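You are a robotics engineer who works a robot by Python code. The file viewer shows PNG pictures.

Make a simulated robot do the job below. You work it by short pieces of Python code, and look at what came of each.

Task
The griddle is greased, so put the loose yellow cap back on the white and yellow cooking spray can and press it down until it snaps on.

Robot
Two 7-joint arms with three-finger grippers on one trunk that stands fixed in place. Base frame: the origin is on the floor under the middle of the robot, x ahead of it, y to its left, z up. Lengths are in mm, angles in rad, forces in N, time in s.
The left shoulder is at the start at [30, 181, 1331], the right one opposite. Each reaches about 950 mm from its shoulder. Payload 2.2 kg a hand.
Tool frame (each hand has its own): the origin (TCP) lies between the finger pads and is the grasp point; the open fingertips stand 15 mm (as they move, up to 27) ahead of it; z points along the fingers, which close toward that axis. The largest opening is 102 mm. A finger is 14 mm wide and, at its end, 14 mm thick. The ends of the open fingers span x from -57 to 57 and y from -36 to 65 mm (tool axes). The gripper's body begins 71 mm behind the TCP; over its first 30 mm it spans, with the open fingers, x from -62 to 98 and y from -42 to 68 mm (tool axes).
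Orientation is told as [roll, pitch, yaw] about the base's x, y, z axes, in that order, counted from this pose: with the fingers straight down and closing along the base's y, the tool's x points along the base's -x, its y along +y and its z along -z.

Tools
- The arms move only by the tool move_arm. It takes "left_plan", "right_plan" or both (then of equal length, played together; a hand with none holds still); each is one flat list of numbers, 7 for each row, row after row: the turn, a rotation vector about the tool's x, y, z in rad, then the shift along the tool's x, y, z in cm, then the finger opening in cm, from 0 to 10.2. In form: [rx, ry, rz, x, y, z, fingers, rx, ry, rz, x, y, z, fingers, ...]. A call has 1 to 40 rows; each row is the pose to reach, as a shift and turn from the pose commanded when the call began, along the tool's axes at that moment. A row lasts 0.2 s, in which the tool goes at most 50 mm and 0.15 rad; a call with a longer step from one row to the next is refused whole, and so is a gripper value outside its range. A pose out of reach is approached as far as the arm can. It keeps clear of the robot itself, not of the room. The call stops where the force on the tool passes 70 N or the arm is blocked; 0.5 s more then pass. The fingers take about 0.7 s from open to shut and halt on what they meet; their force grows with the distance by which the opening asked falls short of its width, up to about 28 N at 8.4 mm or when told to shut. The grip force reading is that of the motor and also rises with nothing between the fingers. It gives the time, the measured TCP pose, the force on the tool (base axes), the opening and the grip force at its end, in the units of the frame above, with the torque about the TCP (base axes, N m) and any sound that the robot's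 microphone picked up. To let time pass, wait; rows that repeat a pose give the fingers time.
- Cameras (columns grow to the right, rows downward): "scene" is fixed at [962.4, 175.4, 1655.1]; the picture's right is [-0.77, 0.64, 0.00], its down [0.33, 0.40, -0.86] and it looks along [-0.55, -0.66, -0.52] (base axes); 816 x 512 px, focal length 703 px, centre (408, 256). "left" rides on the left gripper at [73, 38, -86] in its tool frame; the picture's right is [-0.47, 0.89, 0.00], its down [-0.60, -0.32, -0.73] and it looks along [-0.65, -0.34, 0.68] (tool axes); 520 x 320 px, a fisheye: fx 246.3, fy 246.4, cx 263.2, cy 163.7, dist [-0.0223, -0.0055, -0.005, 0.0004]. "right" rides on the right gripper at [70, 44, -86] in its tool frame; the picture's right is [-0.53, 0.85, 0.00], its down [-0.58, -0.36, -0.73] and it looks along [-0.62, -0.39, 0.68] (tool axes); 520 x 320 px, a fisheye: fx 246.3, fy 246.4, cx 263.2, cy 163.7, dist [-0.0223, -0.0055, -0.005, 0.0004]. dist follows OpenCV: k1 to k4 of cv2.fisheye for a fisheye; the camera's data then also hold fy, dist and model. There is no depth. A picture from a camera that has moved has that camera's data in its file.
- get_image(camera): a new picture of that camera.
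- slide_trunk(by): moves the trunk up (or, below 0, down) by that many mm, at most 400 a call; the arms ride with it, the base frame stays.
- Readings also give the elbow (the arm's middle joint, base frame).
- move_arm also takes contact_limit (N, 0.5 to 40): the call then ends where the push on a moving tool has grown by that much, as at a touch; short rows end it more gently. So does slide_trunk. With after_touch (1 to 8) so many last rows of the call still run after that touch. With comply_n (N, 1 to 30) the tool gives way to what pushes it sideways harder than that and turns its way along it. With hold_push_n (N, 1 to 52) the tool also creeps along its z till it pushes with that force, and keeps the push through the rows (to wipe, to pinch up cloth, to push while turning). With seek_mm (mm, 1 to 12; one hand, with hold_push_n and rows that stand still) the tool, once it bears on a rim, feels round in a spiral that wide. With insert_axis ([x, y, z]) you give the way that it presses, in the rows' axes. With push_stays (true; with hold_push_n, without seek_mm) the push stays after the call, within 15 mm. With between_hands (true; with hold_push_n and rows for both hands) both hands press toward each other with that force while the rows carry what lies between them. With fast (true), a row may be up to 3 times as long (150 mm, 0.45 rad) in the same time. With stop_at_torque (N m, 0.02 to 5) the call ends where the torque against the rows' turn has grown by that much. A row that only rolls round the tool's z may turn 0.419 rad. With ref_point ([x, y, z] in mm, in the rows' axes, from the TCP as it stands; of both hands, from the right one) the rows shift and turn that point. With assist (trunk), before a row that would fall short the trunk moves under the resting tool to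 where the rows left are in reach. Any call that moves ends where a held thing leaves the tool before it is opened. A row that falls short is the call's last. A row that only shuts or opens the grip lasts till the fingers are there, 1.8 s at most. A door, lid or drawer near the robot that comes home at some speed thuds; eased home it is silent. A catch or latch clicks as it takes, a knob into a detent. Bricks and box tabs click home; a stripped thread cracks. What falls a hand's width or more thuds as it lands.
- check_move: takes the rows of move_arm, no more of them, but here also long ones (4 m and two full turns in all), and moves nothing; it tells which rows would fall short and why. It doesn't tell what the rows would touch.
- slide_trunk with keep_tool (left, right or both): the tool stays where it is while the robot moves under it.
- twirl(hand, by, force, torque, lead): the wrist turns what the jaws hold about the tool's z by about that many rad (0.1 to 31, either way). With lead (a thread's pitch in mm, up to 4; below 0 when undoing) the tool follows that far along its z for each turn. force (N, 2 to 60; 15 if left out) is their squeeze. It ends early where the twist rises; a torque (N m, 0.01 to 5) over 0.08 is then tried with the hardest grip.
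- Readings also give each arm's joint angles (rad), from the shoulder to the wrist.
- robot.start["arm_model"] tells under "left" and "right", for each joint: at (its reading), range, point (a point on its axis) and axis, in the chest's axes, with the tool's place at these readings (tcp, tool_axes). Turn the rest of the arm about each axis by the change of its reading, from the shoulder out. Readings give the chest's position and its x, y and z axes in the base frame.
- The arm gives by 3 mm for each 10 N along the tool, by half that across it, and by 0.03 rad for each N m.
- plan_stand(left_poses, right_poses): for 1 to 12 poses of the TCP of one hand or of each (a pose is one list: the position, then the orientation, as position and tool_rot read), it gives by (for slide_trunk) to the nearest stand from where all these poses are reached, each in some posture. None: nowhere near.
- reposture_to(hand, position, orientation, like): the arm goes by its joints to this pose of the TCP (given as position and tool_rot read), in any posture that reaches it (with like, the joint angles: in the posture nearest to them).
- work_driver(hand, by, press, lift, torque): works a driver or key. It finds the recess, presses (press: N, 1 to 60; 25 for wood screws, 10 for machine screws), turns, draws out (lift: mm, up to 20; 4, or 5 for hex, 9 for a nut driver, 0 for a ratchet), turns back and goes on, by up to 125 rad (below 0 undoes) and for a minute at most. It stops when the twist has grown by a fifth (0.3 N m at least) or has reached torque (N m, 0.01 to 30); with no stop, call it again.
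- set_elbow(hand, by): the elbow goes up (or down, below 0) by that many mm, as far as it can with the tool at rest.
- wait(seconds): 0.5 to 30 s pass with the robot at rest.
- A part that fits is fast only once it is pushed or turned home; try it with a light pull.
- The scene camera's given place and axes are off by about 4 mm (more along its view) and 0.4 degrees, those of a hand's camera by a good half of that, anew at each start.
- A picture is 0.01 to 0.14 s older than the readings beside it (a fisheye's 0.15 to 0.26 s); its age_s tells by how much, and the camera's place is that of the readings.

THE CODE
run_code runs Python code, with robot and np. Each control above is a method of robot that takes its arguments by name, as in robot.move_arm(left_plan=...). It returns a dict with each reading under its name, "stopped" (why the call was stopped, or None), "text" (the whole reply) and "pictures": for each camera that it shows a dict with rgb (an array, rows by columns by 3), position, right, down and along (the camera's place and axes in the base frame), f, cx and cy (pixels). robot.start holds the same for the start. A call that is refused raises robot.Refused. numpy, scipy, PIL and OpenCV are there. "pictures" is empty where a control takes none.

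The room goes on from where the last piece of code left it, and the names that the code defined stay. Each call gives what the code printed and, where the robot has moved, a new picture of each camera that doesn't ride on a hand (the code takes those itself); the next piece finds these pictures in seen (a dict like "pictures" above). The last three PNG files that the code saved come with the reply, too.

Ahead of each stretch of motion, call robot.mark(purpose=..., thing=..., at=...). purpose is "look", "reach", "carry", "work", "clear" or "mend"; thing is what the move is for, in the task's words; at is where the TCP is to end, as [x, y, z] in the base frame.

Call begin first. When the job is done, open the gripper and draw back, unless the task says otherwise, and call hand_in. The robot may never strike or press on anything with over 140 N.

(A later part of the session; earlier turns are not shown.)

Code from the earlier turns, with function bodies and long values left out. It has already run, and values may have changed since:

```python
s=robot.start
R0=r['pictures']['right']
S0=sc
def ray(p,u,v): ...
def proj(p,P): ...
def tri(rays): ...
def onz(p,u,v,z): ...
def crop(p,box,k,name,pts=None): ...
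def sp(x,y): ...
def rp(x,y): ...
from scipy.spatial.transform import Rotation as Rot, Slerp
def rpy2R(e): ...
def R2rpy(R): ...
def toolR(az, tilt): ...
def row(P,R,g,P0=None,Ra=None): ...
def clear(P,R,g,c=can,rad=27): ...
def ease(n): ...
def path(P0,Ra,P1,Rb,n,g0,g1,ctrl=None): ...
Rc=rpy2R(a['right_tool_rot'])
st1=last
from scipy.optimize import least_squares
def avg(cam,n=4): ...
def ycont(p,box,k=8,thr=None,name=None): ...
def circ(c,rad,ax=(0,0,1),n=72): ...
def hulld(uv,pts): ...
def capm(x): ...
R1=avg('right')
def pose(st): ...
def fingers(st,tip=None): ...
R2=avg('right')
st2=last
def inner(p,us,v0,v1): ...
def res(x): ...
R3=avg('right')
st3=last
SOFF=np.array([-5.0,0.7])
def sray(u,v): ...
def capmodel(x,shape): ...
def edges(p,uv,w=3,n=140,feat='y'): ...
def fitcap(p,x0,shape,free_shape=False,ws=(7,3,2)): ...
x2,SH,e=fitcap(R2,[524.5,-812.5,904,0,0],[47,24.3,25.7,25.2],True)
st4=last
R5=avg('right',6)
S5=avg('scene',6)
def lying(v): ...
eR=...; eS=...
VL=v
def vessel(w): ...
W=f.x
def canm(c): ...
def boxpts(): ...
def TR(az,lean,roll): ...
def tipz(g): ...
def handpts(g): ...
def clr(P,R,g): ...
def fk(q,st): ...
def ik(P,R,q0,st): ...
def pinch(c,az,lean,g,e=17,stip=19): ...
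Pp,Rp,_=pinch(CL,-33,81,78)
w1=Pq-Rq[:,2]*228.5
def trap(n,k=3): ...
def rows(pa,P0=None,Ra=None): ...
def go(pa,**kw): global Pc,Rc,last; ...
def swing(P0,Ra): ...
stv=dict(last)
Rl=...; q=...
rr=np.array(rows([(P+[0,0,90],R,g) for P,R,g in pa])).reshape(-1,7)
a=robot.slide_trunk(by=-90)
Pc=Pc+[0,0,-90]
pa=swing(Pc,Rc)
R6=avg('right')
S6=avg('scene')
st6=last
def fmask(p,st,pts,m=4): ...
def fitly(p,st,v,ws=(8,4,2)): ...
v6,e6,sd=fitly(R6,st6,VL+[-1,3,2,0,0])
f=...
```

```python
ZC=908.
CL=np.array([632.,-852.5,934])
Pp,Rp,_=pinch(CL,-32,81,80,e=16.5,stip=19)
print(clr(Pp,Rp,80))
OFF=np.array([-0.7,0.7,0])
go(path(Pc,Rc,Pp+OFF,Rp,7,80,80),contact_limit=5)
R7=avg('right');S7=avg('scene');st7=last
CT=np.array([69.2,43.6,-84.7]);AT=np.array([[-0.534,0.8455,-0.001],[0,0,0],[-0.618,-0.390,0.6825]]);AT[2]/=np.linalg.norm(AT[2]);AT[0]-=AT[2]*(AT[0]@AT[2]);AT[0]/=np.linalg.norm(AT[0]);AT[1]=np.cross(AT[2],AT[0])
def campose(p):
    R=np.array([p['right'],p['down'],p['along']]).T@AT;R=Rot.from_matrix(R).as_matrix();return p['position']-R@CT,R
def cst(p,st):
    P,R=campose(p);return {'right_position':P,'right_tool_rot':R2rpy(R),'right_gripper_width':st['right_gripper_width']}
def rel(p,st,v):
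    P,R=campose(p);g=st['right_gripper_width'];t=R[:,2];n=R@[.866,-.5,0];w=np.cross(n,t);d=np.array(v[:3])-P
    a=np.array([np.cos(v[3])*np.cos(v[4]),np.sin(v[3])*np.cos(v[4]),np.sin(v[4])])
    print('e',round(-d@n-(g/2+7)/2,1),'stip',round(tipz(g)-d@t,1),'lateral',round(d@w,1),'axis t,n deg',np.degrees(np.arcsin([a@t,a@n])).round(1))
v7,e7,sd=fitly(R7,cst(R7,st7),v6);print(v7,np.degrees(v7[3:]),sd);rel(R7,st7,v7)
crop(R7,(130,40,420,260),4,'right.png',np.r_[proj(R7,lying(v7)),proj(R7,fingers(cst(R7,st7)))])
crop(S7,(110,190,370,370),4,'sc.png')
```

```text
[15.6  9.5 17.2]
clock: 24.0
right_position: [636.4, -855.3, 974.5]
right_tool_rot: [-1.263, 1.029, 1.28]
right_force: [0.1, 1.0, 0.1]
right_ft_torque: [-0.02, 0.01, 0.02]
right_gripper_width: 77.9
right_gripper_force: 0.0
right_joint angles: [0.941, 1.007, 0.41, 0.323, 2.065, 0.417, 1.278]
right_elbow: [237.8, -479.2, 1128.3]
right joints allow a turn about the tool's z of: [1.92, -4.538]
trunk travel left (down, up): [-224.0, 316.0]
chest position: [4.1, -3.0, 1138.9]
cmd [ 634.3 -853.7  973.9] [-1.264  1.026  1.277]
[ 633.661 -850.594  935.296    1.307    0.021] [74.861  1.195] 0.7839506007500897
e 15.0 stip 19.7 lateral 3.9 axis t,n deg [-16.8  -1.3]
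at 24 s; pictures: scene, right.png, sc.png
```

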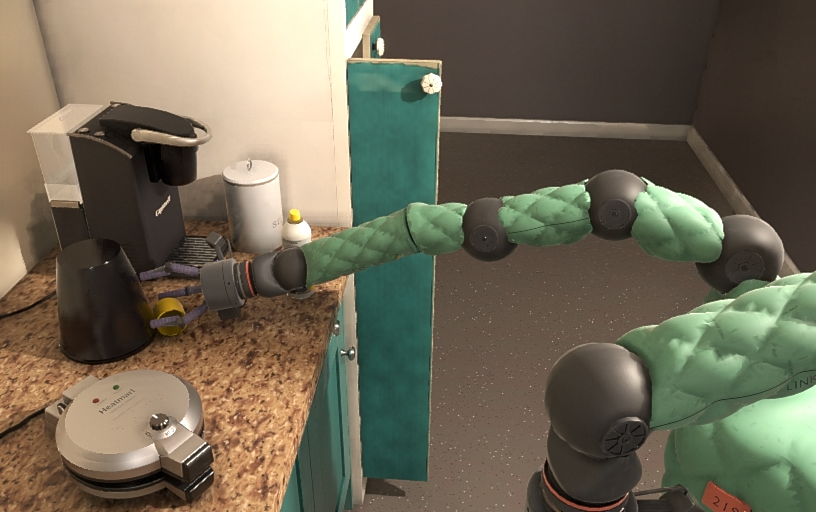

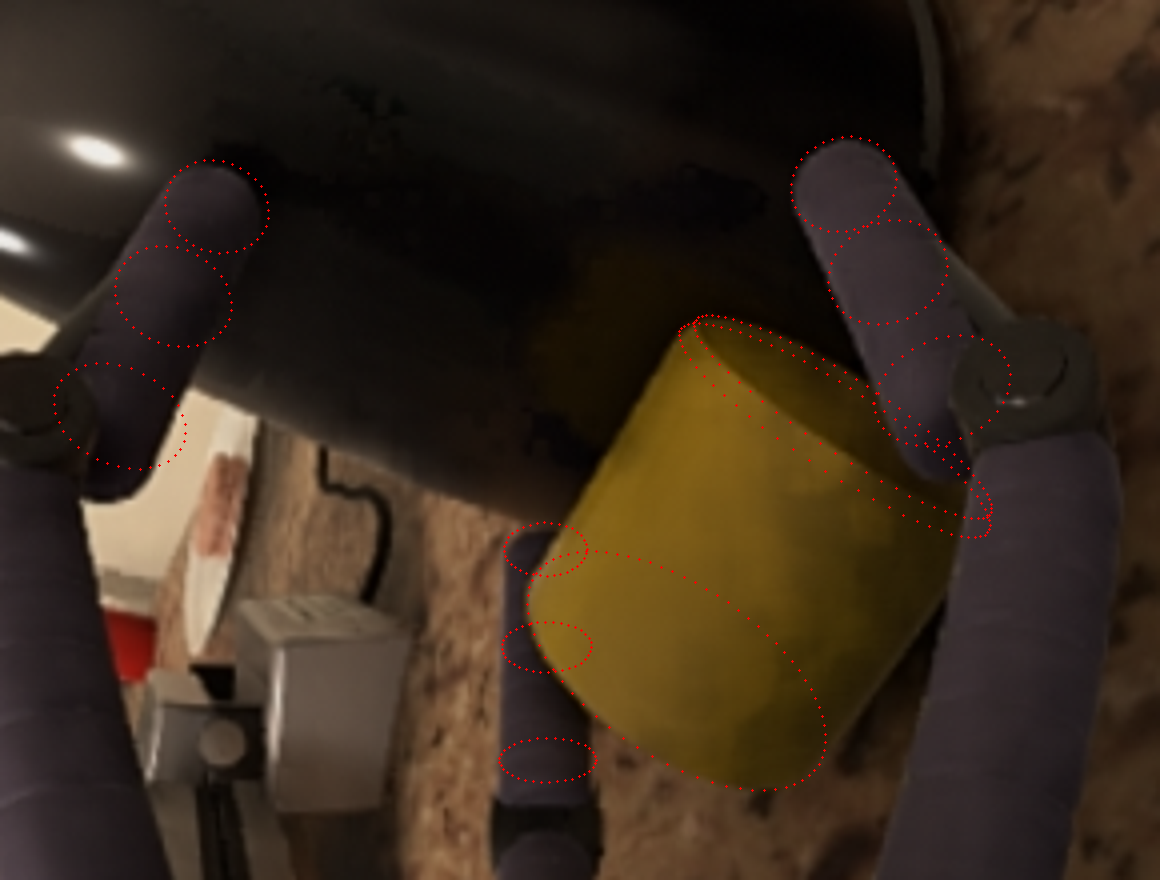

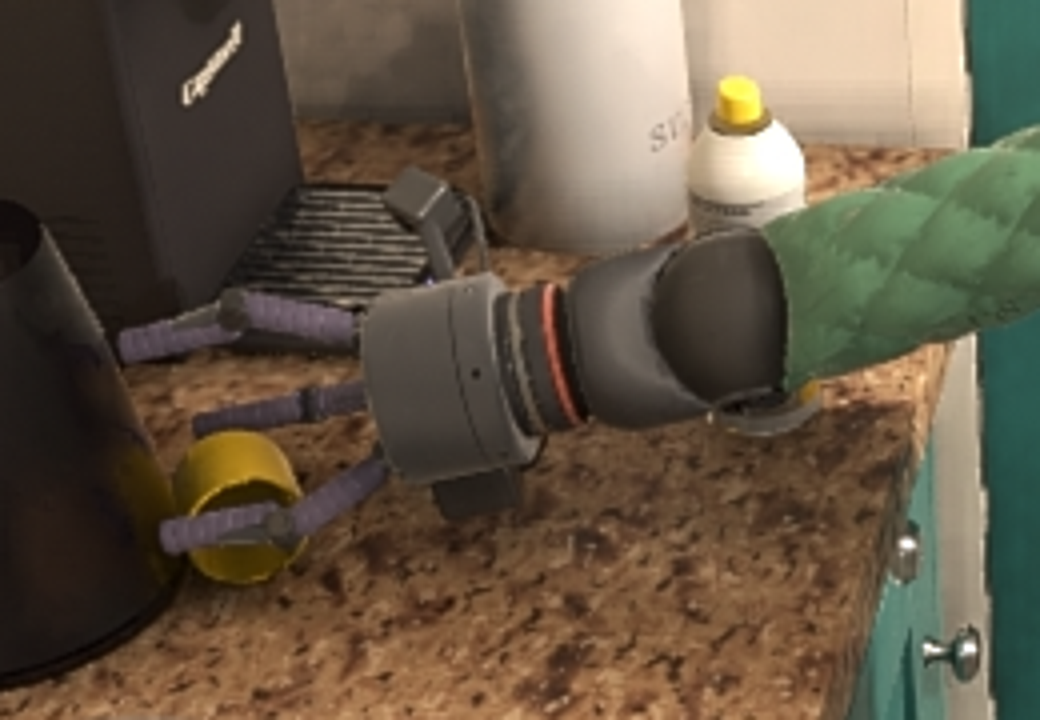

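```python
t=Rc[:,2];n=Rc@[.866,-.5,0];w=np.cross(n,t)
T=Pc-2.4*n-1.3*t+2.5*w
go([((Pc+T)/2,Rc,73),(T,Rc,68),(T,Rc,64)])
def look(v,box=(110,190,370,370)):
    global R8,S8,st8
    R8=avg('right');S8=avg('scene');st8=last
    v8,e8,sd=fitly(R8,cst(R8,st8),v,(12,8,4,2));print(v8,np.degrees(v8[3:]),sd);rel(R8,st8,v8)
    crop(R8,(130,40,420,260),4,'right.png',np.r_[proj(R8,lying(v8)),proj(R8,fingers(cst(R8,st8)))])
    crop(S8,box,4,'sc.png');return v8
v8=look(v7)
```

```text
clock: 25.3
right_position: [635.9, -852.8, 973.6]
right_tool_rot: [-1.259, 1.03, 1.283]
right_force: [-0.3, -0.6, 1.2]
right_ft_torque: [-0.02, 0.02, 0.0]
right_gripper_width: 61.7
right_gripper_force: 0.2
right_joint angles: [0.939, 0.99, 0.44, 0.319, 2.08, 0.419, 1.26]
right_elbow: [234.4, -473.6, 1129.4]
right joints allow a turn about the tool's z of: [1.92, -4.538]
trunk travel left (down, up): [-224.0, 316.0]
chest position: [4.0, -3.0, 1138.9]
cmd [ 634.3 -850.7  971.8] [-1.264  1.026  1.277]
[ 637.267 -848.221  933.46     1.375    0.082] [78.761  4.708] 0.9811464804729124
e 19.5 stip 19.5 lateral 5.2 axis t,n deg [-21.1   1.7]
at 25 s; pictures: scene, right.png, sc.png
```

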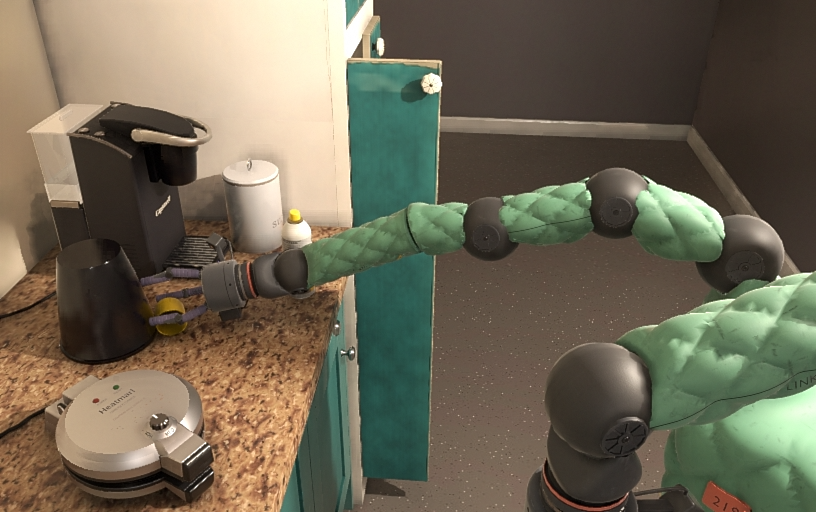

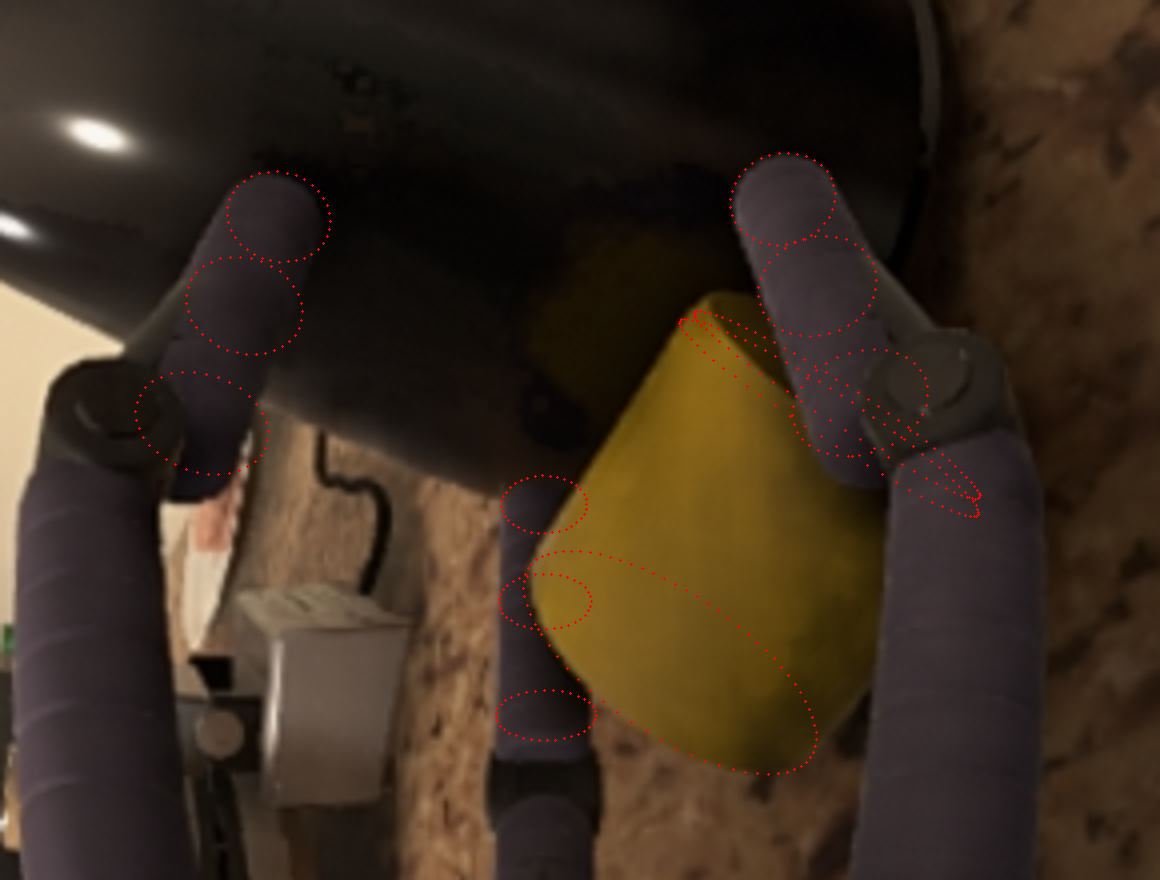

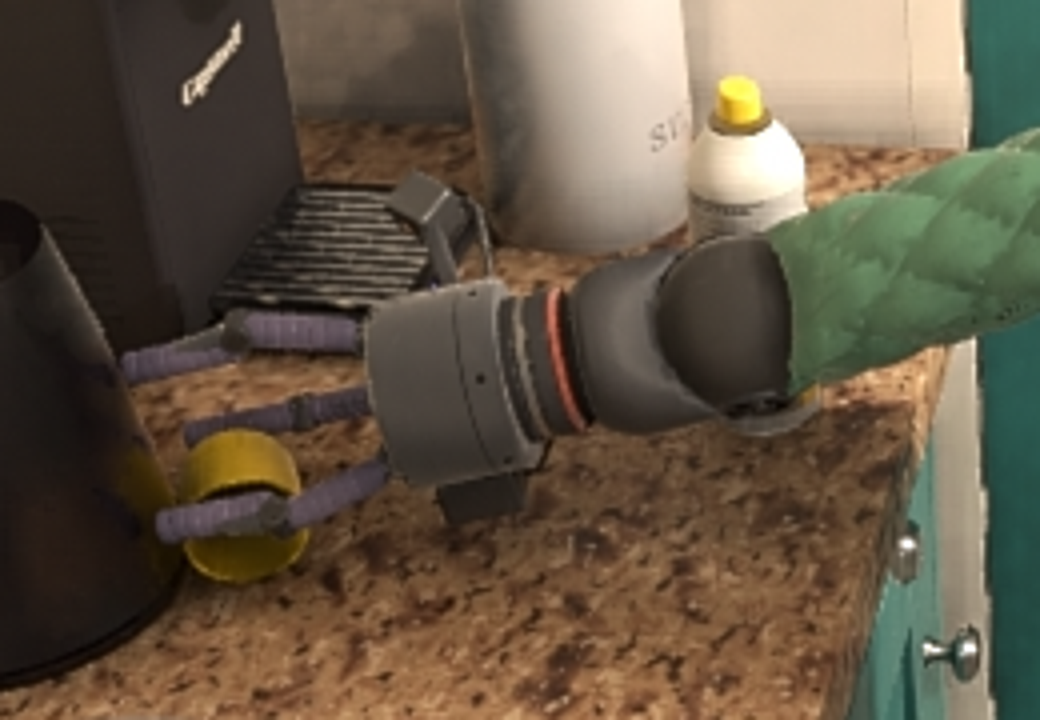

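```python
T=Pc-1.5*n-4*t
go([(T,Rc,64),(T,Rc,60.5),(T,Rc,60.5),(T,Rc,57.2),(T,Rc,57.2),(T,Rc,54)])
R8=avg('right');S8=avg('scene');st8=last
def inhand(p,st,e,stip,lat=0,mis=0,pit=0):
    P,R=campose(p);g=st['right_gripper_width'];t=R[:,2];n=R@[.866,-.5,0];w=np.cross(n,t)
    c=P-n*(e+(g/2+7)/2)+t*(tipz(g)-stip)+w*lat;a=w+np.tan(np.radians(mis))*t+np.tan(np.radians(pit))*n;a/=np.linalg.norm(a)
    return np.r_[c,np.arctan2(a[1],a[0]),np.arcsin(a[2])]
v=inhand(R8,st8,17,22)
crop(R8,(130,40,420,260),4,'right.png',np.r_[proj(R8,lying(v)),proj(R8,fingers(cst(R8,st8)))])
crop(S8,(130,255,250,345),9,'sc.png',proj(S8,lying(v))+SOFF)
```

```text
clock: 26.7
right_position: [632.1, -849.3, 971.1]
right_tool_rot: [-1.266, 1.029, 1.28]
right_force: [0.2, 0.7, 1.4]
right_mean force: [-0.29, -0.07, 0.33]
right_ft_torque: [-0.02, 0.02, -0.01]
right_gripper_width: 53.7
right_gripper_force: 4.0
right_joint angles: [0.941, 0.962, 0.483, 0.312, 2.101, 0.428, 1.237]
right_elbow: [233.6, -472.6, 1130.9]
right joints allow a turn about the tool's z of: [1.92, -4.538]
trunk travel left (down, up): [-224.0, 316.0]
chest position: [4.1, -2.9, 1138.9]
cmd [ 630.7 -848.5  970.9] [-1.264  1.026  1.277]
at 27 s; pictures: scene, right.png, sc.png
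```

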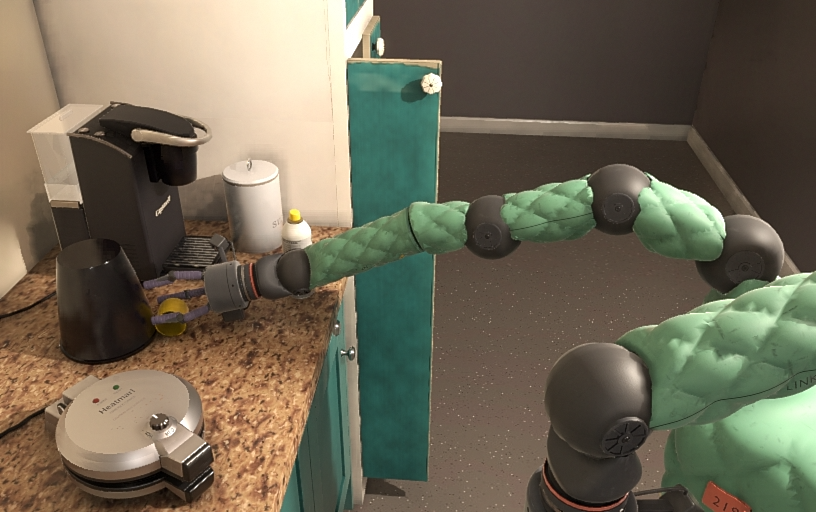

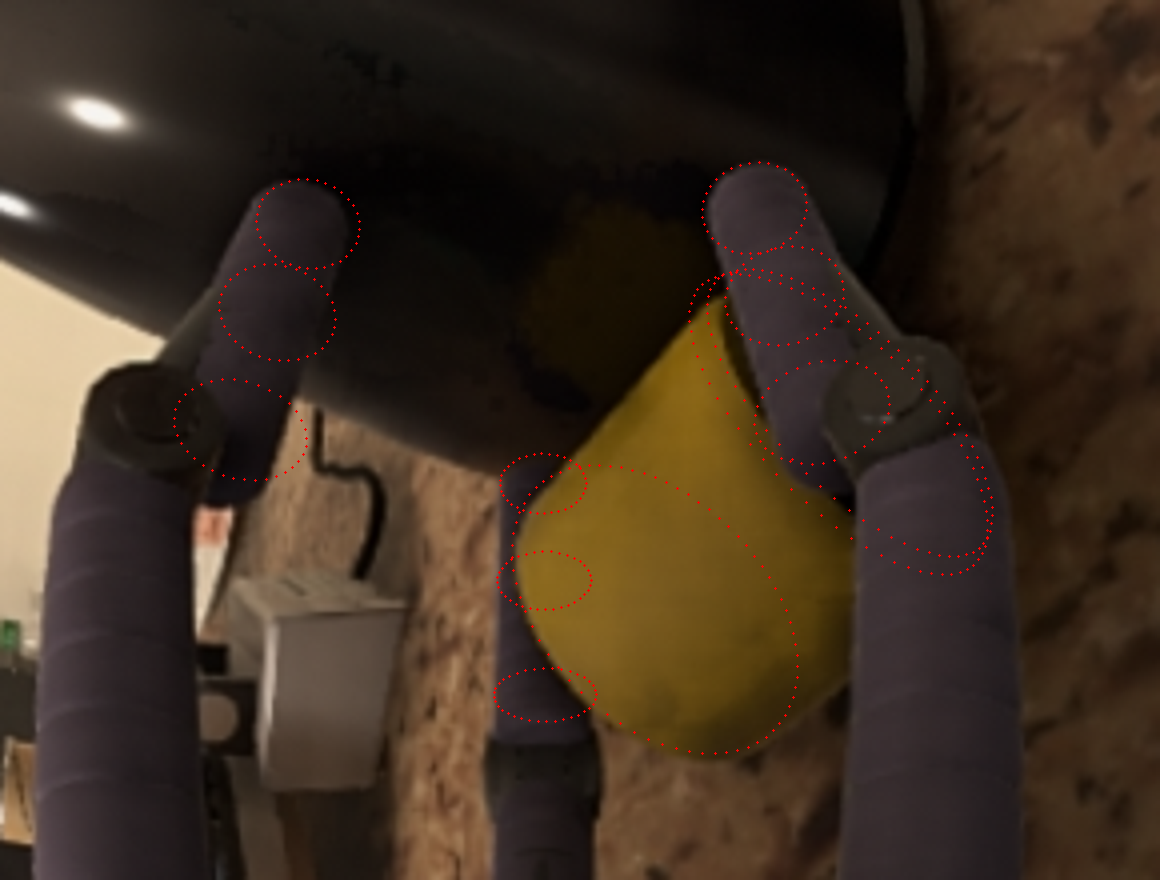

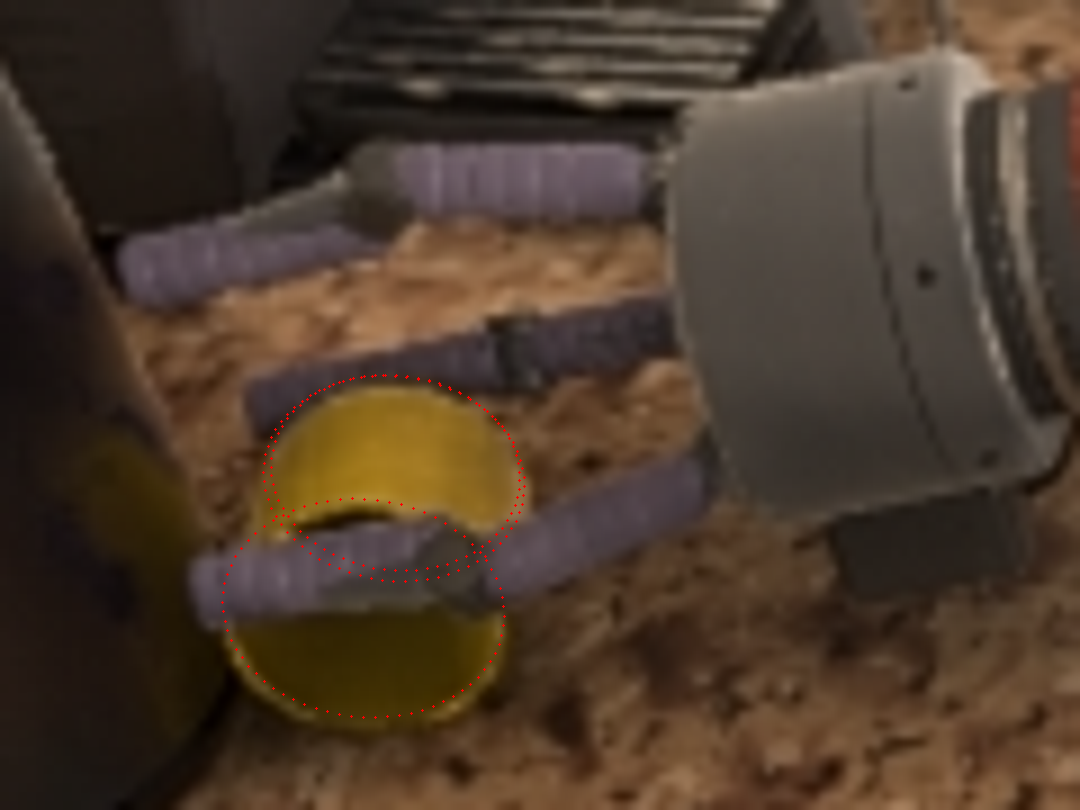

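```python
def fitin(p,st,x0,ws=(6,3,2)):
    x=np.array(x0,float)
    for w_ in ws:
        e,_=edges(p,proj(p,lying(inhand(p,st,*x))),w_);e=e[fmask(p,cst(p,st),e)&(e[:,0]<336)&~((e[:,0]>310)&(e[:,1]<175))]
        f=least_squares(lambda x:np.r_[hulld(proj(p,lying(inhand(p,st,*x))),e),x[2]*3,x[3]*1,x[4]*1],x,loss='soft_l1',f_scale=.5);x=f.x
    return x,np.std(f.fun)
xi,sd=fitin(R8,st8,[17.5,24,0,0,0]);v=inhand(R8,st8,*xi);print(xi,sd,v)
P8,R8t=campose(R8);print(P8,Pc)
capT=(lying(v)-P8)@R8t   # cap points in tool frame
midT=(v[:3]-P8)@R8t;aT=capT[:72].mean(0)-capT[72:144].mean(0);aT/=np.linalg.norm(aT)
print('lowest',lying(v)[:,2].min())
for lean in (81,76,70):
  for roll in (185,180,175,170):
    R=TR(-27,lean,roll);z=ZC-(capT@R.T)[:,2].min();P=np.array([530,-690,z])
    print(lean,roll,'tilt',np.degrees(np.arccos(-(R@aT)[2])).round(1),round(z,1),clr(P,R,54))
for uv in ((330,338),(277,510),(305,420)): print(onz(S0,uv[0]+5,uv[1],ZC))
for uv,z in (((203,420),970),((213,460),980),((185,385),980),((212,490),930)): print('waffle',onz(S0,uv[0]+5,uv[1],z))
```

```text
[18.219 22.86   0.713  1.039  0.317] 0.38448830389878624 [ 629.463 -848.092  935.182    0.996   -0.001]
[ 631.165 -849.832  970.385] [ 630.712 -848.485  970.907]
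lowest 909.4569680878168
81 185 tilt 36.0 962.3 [ 77.3 178.4   3.6]
81 180 tilt 31.2 959.0 [ 75.4 178.3   0.1]
81 175 tilt 26.4 955.4 [ 74.  178.1  -3.3]
81 170 tilt 21.7 951.4 [ 73.  178.   -6.8]
76 185 tilt 37.3 962.3 [ 77.4 177.2   5.8]
76 180 tilt 32.7 959.2 [ 75.4 176.9   2.5]
76 175 tilt 28.2 955.8 [ 73.9 176.6  -0.8]
76 170 tilt 23.9 952.1 [ 72.9 176.3  -4.1]
70 185 tilt 39.4 962.2 [ 77.4 175.9   7.7]
70 180 tilt 35.2 959.4 [ 75.3 175.3   4.7]
70 175 tilt 31.2 956.2 [ 73.7 174.8   1.7]
70 170 tilt 27.5 952.8 [ 72.6 174.3  -1.3]
[ 437.834 -646.83   908.   ]
[ 696.67  -394.329  908.   ]
[ 579.838 -507.749  908.   ]
waffle [ 718.034 -540.242  970.   ]
waffle [ 743.963 -456.905  980.   ]
waffle [ 709.491 -610.711  980.   ]
waffle [ 752.27 -458.3   930.  ]
at 27 s; pictures: none, as the robot has not moved
```

```python
ZC=909.5
U=np.array([535.,-678])
robot.mark(purpose='mend',thing='yellow cap',at=[522,-706,960])
T=Pc+[-32,42,4]
pa=path(Pc,Rc,T,Rc,7,54,54,ctrl=[Pc+[-6,4,5]])
for p in pa: print(clr(*p))
go(pa)
R9=avg('right');S9=avg('scene');st9=last
x9,sd=fitin(R9,st9,xi);v=inhand(R9,st9,*x9);print(x9,sd,v)
crop(R9,(130,40,420,260),4,'right.png',np.r_[proj(R9,lying(v))])
```

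```text
[18.6 11.2 13.2]
[19.6 14.8 14.4]
[22.8 21.8 15.7]
[29.1 32.4 16.5]
[38.  45.  16.8]
[43.  55.9 16.8]
[42.2 60.6 16.7]
clock: 29.4
right_position: [599.9, -807.4, 976.1]
right_tool_rot: [-1.266, 1.029, 1.278]
right_force: [-0.1, 0.6, 0.8]
right_ft_torque: [0.02, -0.02, -0.02]
right_gripper_width: 53.3
right_gripper_force: 3.7
right_joint angles: [0.944, 0.623, 0.911, 0.342, 2.286, 0.499, 1.03]
right_elbow: [204.8, -450.3, 1171.6]
right joints allow a turn about the tool's z of: [2.094, -4.189]
trunk travel left (down, up): [-224.0, 316.0]
chest position: [4.0, -2.9, 1138.9]
cmd [ 598.7 -806.5  974.9] [-1.264  1.026  1.277]
[18.555 22.544  1.502  0.938  1.24 ] 0.6087444667753394 [ 598.347 -804.733  938.739    0.997    0.016]
at 29 s; pictures: scene, right.png
```

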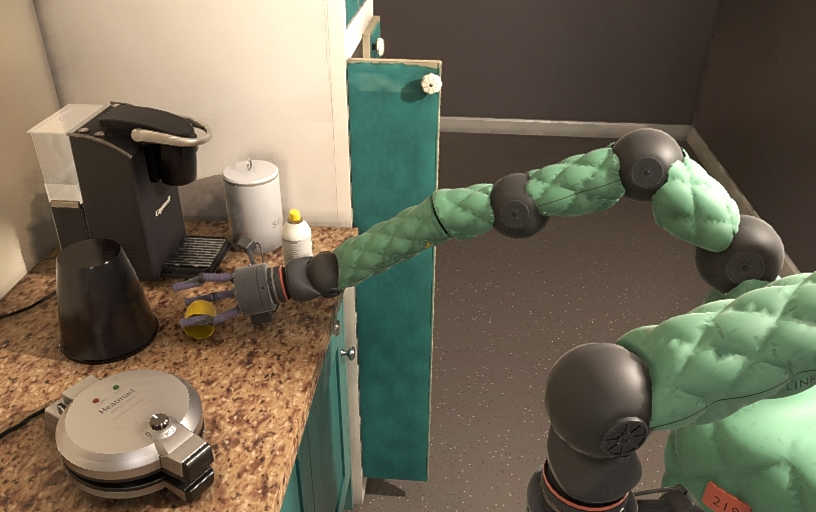

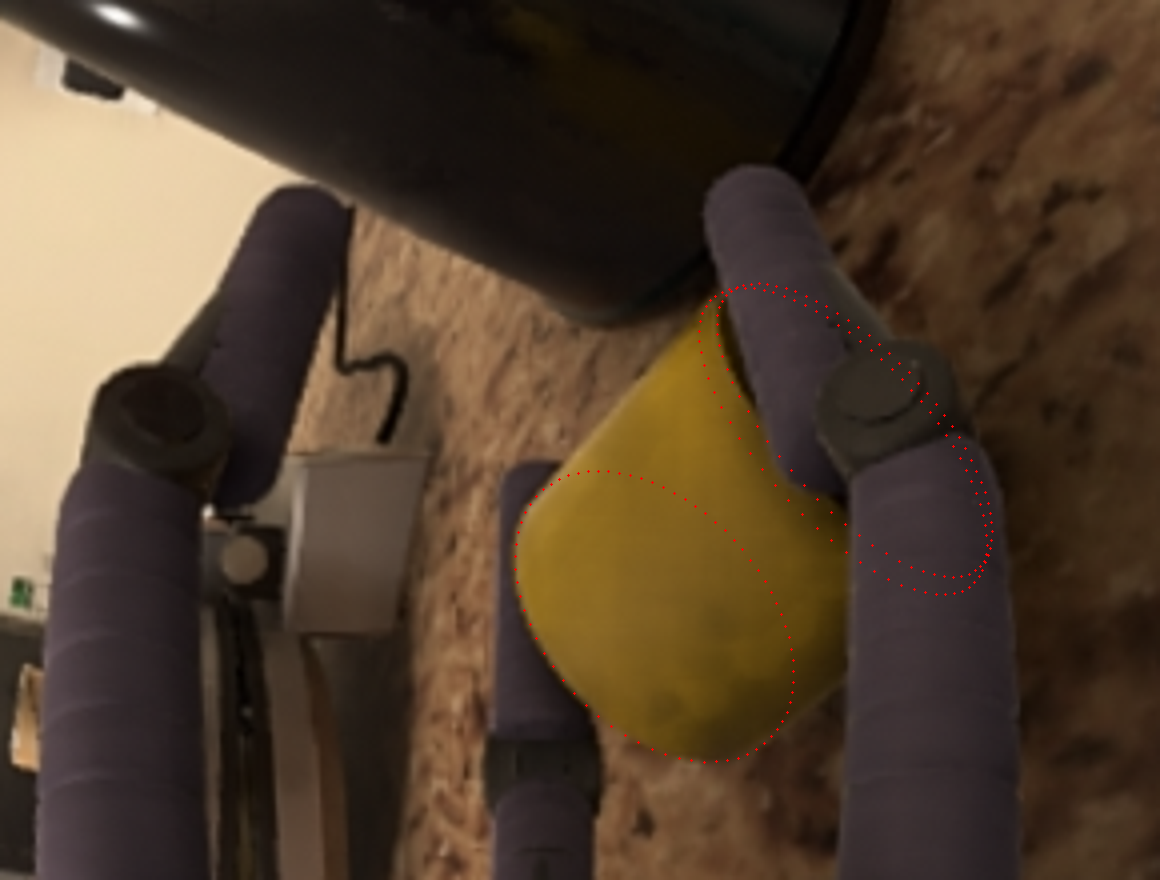

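```python
mouthT=capT[:72].mean(0)
m0=Pc+Rc@mouthT
pa=[];q=np.array(last['right_joint angles'])
for u in trap(14):
    R=TR(-32+4*u,81-4*u,240-63*u)
    xy=m0[:2]+(U-m0[:2])*u-(R@mouthT)[:2]
    z=ZC-(capT@R.T)[:,2].min()+4.5-2*u+12*u*(1-u)
    pa.append((np.r_[xy,z],R,54));q,e=ik(pa[-1][0],R,q,last);print(pa[-1][0].round(),clr(*pa[-1]),q.round(2))
c=robot.check_move(right_plan=rows(pa))['text'];print(c)
if 'every row' in c:
    go(pa)
    R9=avg('right');S9=avg('scene');st9=last
    x9,sd=fitin(R9,st9,x9);v=inhand(R9,st9,*x9);print(x9,sd,v,lying(v)[:,2].min())
    crop(R9,(130,40,420,260),4,'right.png',np.r_[proj(R9,lying(v))])
    crop(S9,(240,280,360,380),9,'sc.png')
```

```text
[ 597. -803.  976.] [41.  63.9 17.3] [0.94 0.62 0.92 0.33 2.29 0.49 1.  ]
[ 595. -795.  977.] [39.2 70.  18.6] [0.94 0.58 0.98 0.33 2.29 0.49 0.93]
[ 591. -783.  979.] [38.6 79.3 20.5] [0.93 0.51 1.06 0.32 2.3  0.49 0.83]
[ 587. -772.  981.] [40.8 88.7 22.1] [0.93 0.45 1.13 0.32 2.3  0.49 0.73]
[ 583. -760.  981.] [46.  98.2 23.7] [0.92 0.4  1.21 0.31 2.3  0.49 0.63]
[ 579. -748.  981.] [ 53.8 107.9  25. ] [0.92 0.34 1.28 0.3  2.31 0.49 0.54]
[ 575. -735.  980.] [ 64.  118.   25.4] [0.91 0.29 1.35 0.29 2.31 0.49 0.44]
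[ 571. -723.  978.] [ 76.  128.3  22.3] [0.91 0.24 1.42 0.27 2.31 0.49 0.34]
[ 567. -711.  976.] [ 85.1 139.   18.9] [0.9  0.19 1.49 0.26 2.31 0.49 0.24]
[ 563. -699.  973.] [ 90.1 149.9  15.2] [0.9  0.15 1.56 0.25 2.31 0.49 0.15]
[ 558. -686.  970.] [ 95.5 161.2  11.2] [0.89 0.1  1.63 0.23 2.32 0.49 0.05]
[ 554. -674.  966.] [101.7 172.7   6.9] [ 0.89  0.06  1.66  0.27  2.34  0.51 -0.08]
[ 551. -666.  963.] [106.3 180.5   4. ] [ 0.89  0.03  1.66  0.33  2.37  0.52 -0.18]
[ 549. -662.  961.] [108.8 184.5   2.5] [ 0.89  0.02  1.66  0.36  2.39  0.53 -0.22]
every row is in reach
clock: 33.3
right_position: [549.9, -663.3, 960.7]
right_tool_rot: [1.169, 0.964, -2.388]
right_force: [-0.4, -0.3, -0.2]
right_ft_torque: [-0.01, 0.01, -0.02]
right_gripper_width: 53.3
right_gripper_force: 3.5
right_joint angles: [0.894, 0.021, 1.517, 0.569, 2.445, 0.595, -0.295]
right_elbow: [147.9, -379.0, 1234.3]
right joints allow a turn about the tool's z of: [3.491, -2.793]
trunk travel left (down, up): [-224.0, 316.0]
chest position: [3.7, -2.3, 1139.4]
cmd [ 549.  -662.   961.1] [ 1.17   0.956 -2.393]
[18.141 23.116  0.842  1.51   0.556] 0.38030586825448215 [ 534.79  -689.967  943.92     1.442   -1.05 ] 911.6026097881864
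at 33 s; pictures: scene, right.png, sc.png
```

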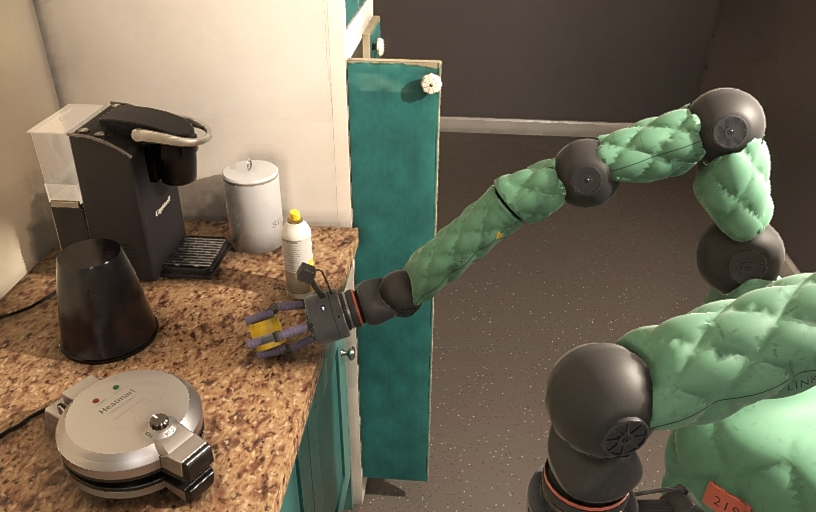

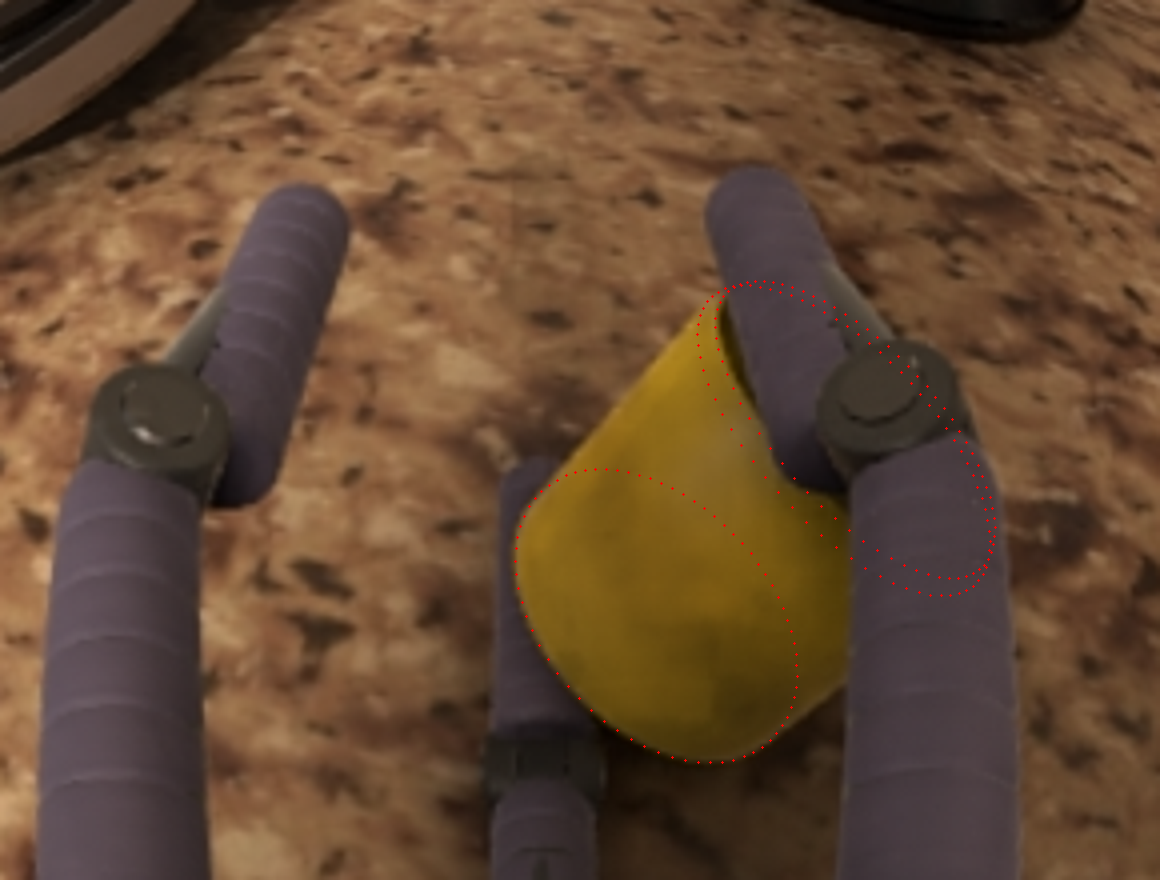

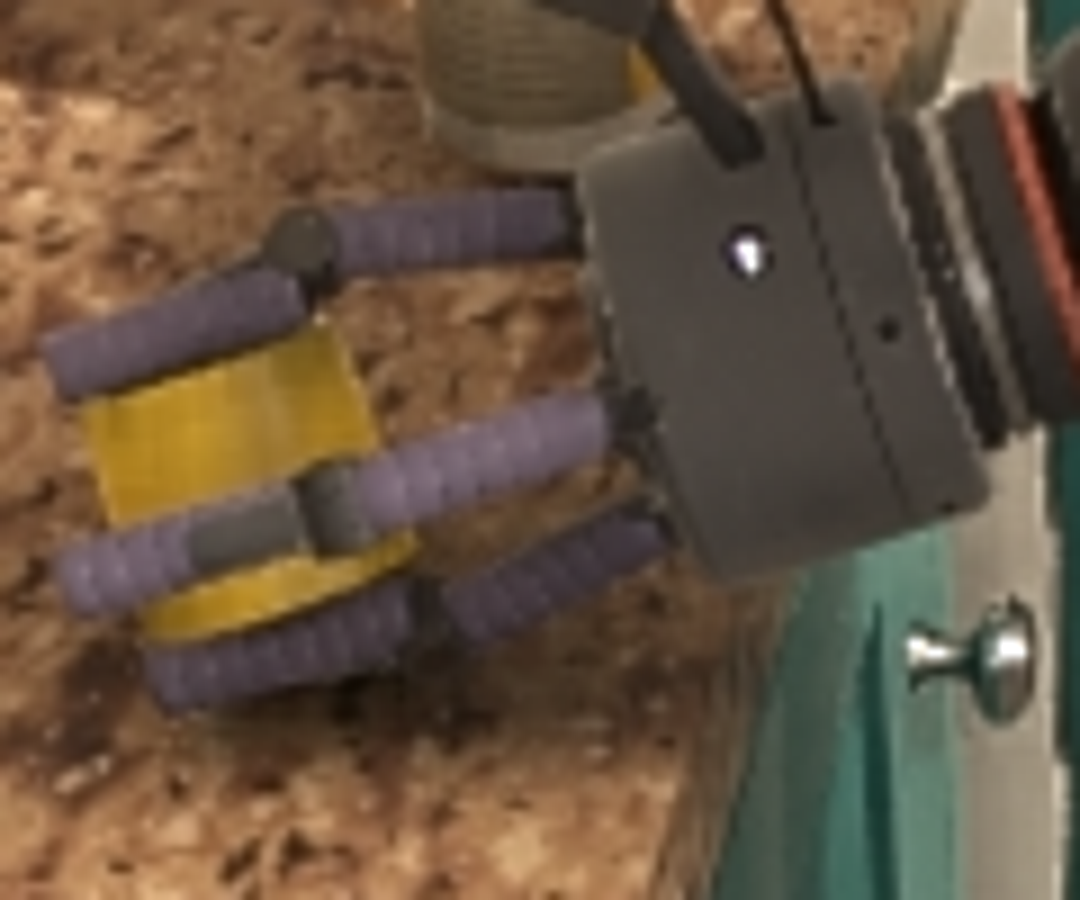

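```python
n=Rc@[.866,-.5,0];h=np.r_[n[:2],0];h/=np.linalg.norm(h);print(h)
B=Pc+[0,0,-0.7]
robot.mark(purpose='mend',thing='yellow cap',at=[float(x) for x in B+h*36])
pa=[(B,Rc,57.2),(B,Rc,57.2),(B,Rc,60.4),(B+[0,0,.5],Rc,60.4)]+[(B+h*d+[0,0,z],Rc,60.4) for d,z in ((1,1),(4,1),(8,1),(12,1),(16,1),(20,1),(25,1.5),(31,3),(36,6))]
go(pa)
R10=avg('right');S10=avg('scene');st10=last
crop(R10,(0,0,520,320),2,'right.png')
crop(S10,(230,290,350,390),9,'sc.png')
```

```text
[0.567 0.824 0.   ]
clock: 36.8
right_position: [569.3, -632.8, 966.8]
right_tool_rot: [1.169, 0.953, -2.39]
right_force: [-0.4, 0.4, -0.5]
right_ft_torque: [0.0, -0.02, 0.02]
right_gripper_width: 58.8
right_gripper_force: 0.1
right_joint angles: [0.824, -0.007, 1.511, 0.639, 2.59, 0.586, -0.431]
right_elbow: [159.8, -365.8, 1247.3]
right joints allow a turn about the tool's z of: [3.491, -2.618]
trunk travel left (down, up): [-224.0, 316.0]
chest position: [4.5, -3.2, 1140.5]
cmd [ 569.4 -632.4  966.4] [ 1.17   0.956 -2.393]
at 37 s; pictures: scene, right.png, sc.png
```

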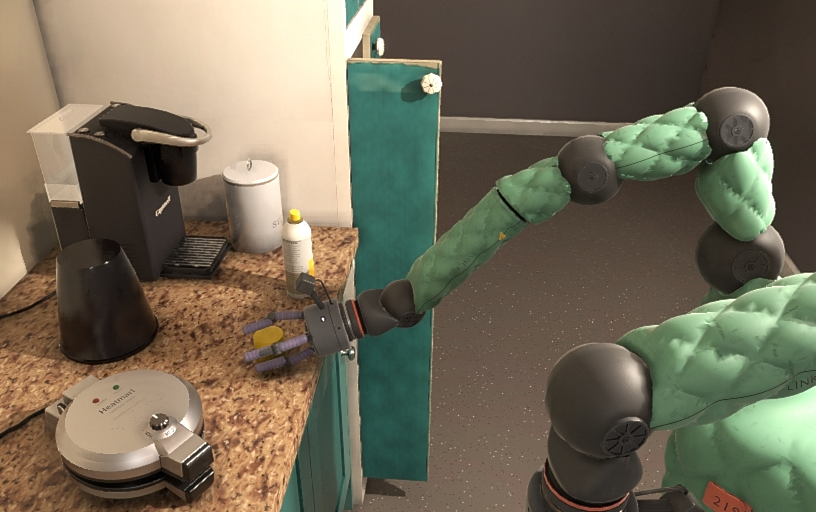

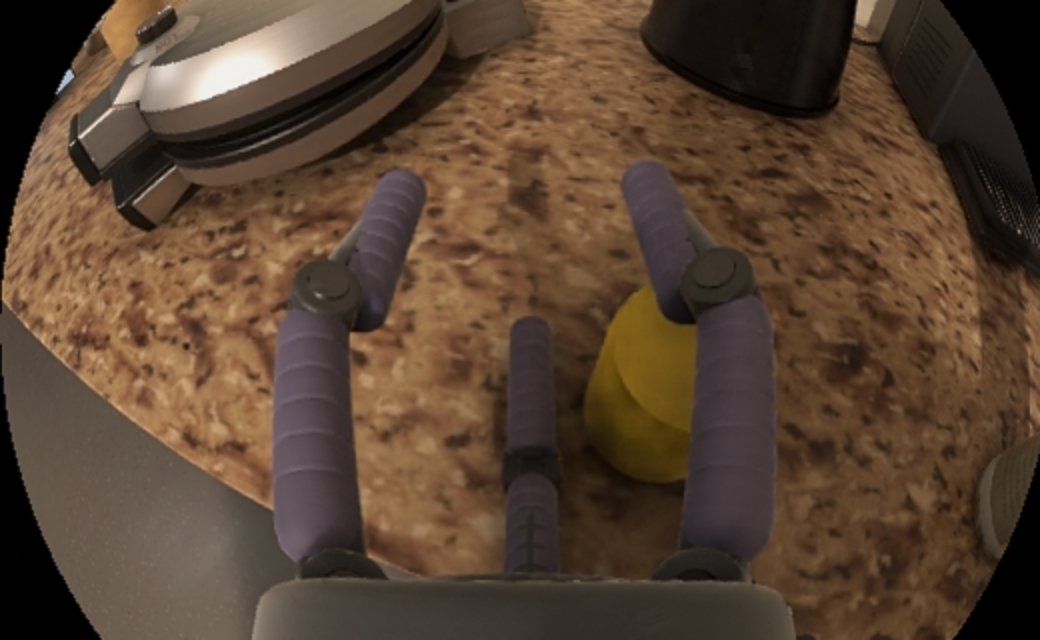

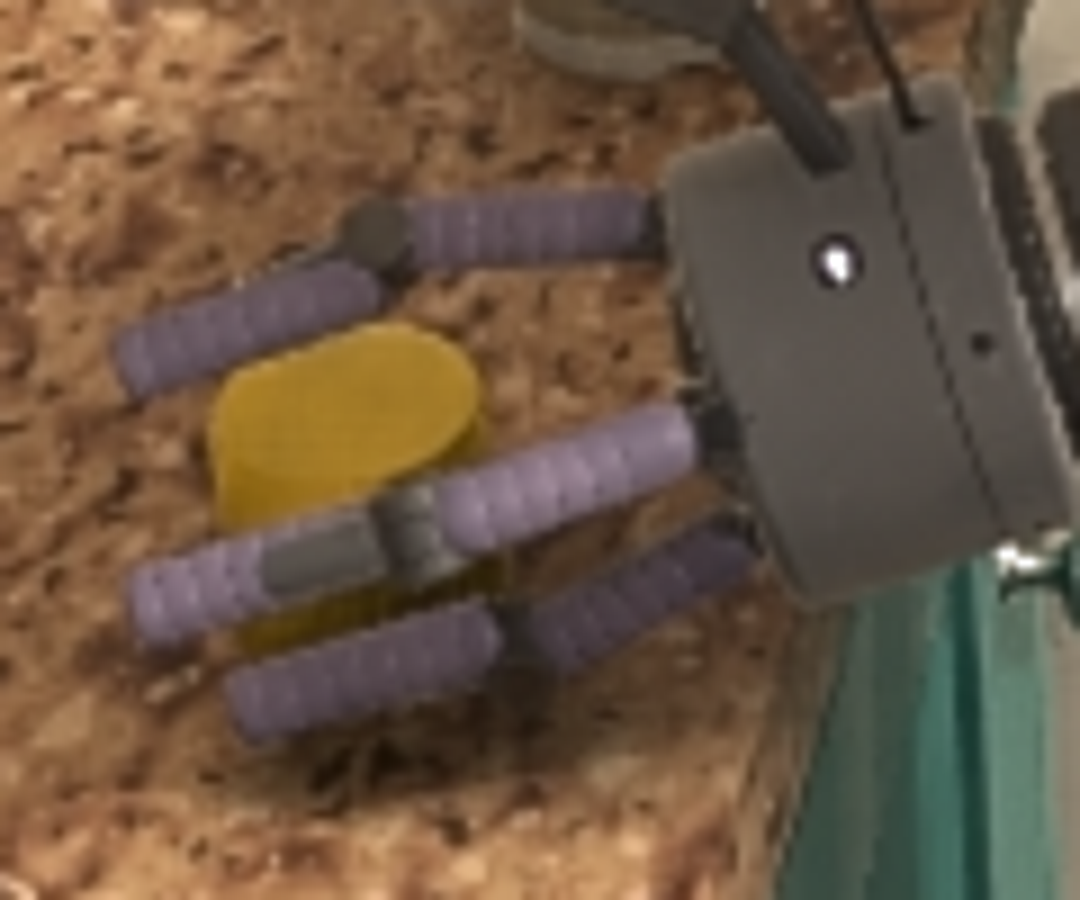

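```python
x=np.array([537,-676,ZC,0,0.])
for w_ in (14,8,4,2):
    e,_=edges(R10,proj(R10,capmodel(x,SH)),w_);e=e[(e[:,0]<340)&~((e[:,0]>322)&(e[:,1]<170))]
    f=least_squares(lambda v:np.r_[hulld(proj(R10,capmodel(np.r_[v,0,0],SH)),e),(v[2]-ZC)*2],x[:3],loss='soft_l1',f_scale=.4);x[:3]=f.x
print(x,np.std(f.fun),onz(S10,230+345/9-.5+5,290+408/9-.5-.7,ZC+45))
U=x[:2].copy()
def capclr(P,R,g):
    h=handpts(g);X=h[:,:3]@R.T+P
    return (np.hypot(np.maximum(np.hypot(*(X[:,:2]-U).T)-25.7,0),np.maximum(X[:,2]-ZC-45,0))-h[:,3]).min().round(1)
def bez(cp,u):
    cp=[np.array(c,float) for c in cp]
    while len(cp)>1: cp=[a+(b-a)*u for a,b in zip(cp[:-1],cp[1:])]
    return cp[0]
PU=np.r_[U,ZC+45+40]
pa=[];q=np.array(last['right_joint angles'])
for u in trap(22):
    k=u**1.3
    R=TR(-28+30*k*(1-k),77*(1-k),177+30*k*(1-k)*k)
    P=bez([Pc,Pc+[2,6,85],PU+[0,5,45],PU],u);g=60.4+np.clip((u-.2)/.4,0,1)*14
    pa.append((P,R,g));q,e=ik(P,R,q,last);print(P.round(),clr(P,R,g),capclr(P,R,g),q.round(2),round(e,1))
RV=pa[-1][1]
print(robot.check_move(right_plan=rows(pa+[(np.r_[U,ZC+33],RV,74)]))['text'])
crop(R10,(270,120,400,260),7,'right.png',proj(R10,capmodel(x,SH)[:144]))
```

```text
[ 542.351 -671.545  909.493    0.       0.   ] 0.2934038343028242 [ 542.309 -669.197  954.5  ]
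[ 569. -632.  971.] [144.1 196.5   9.2] 12.4 [ 0.82  0.    1.5   0.63  2.6   0.57 -0.43] 0.0
[ 569. -632.  978.] [143.7 197.6  17.6] 12.9 [ 0.81 -0.02  1.49  0.66  2.57  0.54 -0.41] 0.0
[ 569. -632.  989.] [142.3 199.   29.4] 12.9 [ 0.81 -0.06  1.45  0.7   2.51  0.48 -0.35] 0.0
[ 568. -633.  998.] [140.2 199.7  39.5] 13.0 [ 0.81 -0.07  1.4   0.76  2.43  0.42 -0.28] 0.0
[ 567. -634. 1006.] [137.4 199.9  47.2] 14.3 [ 0.8  -0.07  1.31  0.83  2.34  0.37 -0.19] 0.0
[ 566. -635. 1013.] [134.2 199.4  53. ] 15.5 [ 0.8  -0.05  1.2   0.92  2.23  0.32 -0.08] 0.0
[ 564. -637. 1018.] [130.6 198.3  57.8] 16.9 [ 0.8  -0.01  1.05  1.03  2.1   0.27  0.04] 0.1
[ 563. -640. 1023.] [126.8 196.9  61.7] 18.9 [0.79 0.07 0.86 1.15 1.95 0.23 0.19] 0.1
[ 561. -642. 1026.] [122.8 195.3  64.8] 21.0 [0.79 0.17 0.61 1.31 1.75 0.19 0.38] 0.1
[ 559. -645. 1028.] [118.8 193.5  67.3] 22.9 [0.78 0.32 0.29 1.48 1.45 0.16 0.68] 0.3
[ 557. -648. 1029.] [115.3 191.5  69. ] 24.4 [0.78 0.44 0.05 1.58 0.89 0.17 1.25] 0.5
[ 555. -651. 1029.] [112.3 189.5  70.2] 25.6 [ 0.77  0.49 -0.02  1.56  0.41  0.24  1.73] 0.3
[ 552. -654. 1029.] [109.7 187.4  71. ] 26.5 [ 0.76  0.51 -0.05  1.52  0.16  0.33  1.99] 0.1
[ 550. -657. 1027.] [107.5 185.7  71.4] 27.3 [ 0.75  0.55 -0.07  1.46  0.02  0.44  2.13] 0.0
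[ 549. -660. 1024.] [105.7 184.2  71.4] 27.7 [ 0.74  0.58 -0.09  1.4  -0.07  0.55  2.23] 0.0
[ 547. -662. 1021.] [104.4 182.7  70.9] 28.1 [ 0.74  0.63 -0.11  1.32 -0.13  0.67  2.29] 0.0
[ 545. -665. 1017.] [103.5 181.5  69.9] 28.0 [ 0.73  0.69 -0.12  1.24 -0.18  0.79  2.34] 0.0
[ 544. -667. 1012.] [103.1 173.3  68.6] 27.1 [ 0.72  0.75 -0.14  1.15 -0.21  0.92  2.37] 0.0
[ 543. -669. 1007.] [103.4 162.1  66.9] 25.4 [ 0.71  0.83 -0.17  1.04 -0.24  1.06  2.38] 0.0
[ 543. -671. 1001.] [104.4 151.6  64.9] 23.7 [ 0.7   0.92 -0.19  0.9  -0.26  1.21  2.39] 0.0
[ 542. -671.  997.] [105.5 145.2  63.4] 22.4 [ 0.7   1.   -0.21  0.77 -0.27  1.32  2.38] 0.0
[ 542. -672.  994.] [106.3 142.3  62.6] 21.8 [ 0.7   1.05 -0.22  0.7  -0.27  1.39  2.37] 0.0
every row is in reach
at 37 s; pictures: scene, right.png
```

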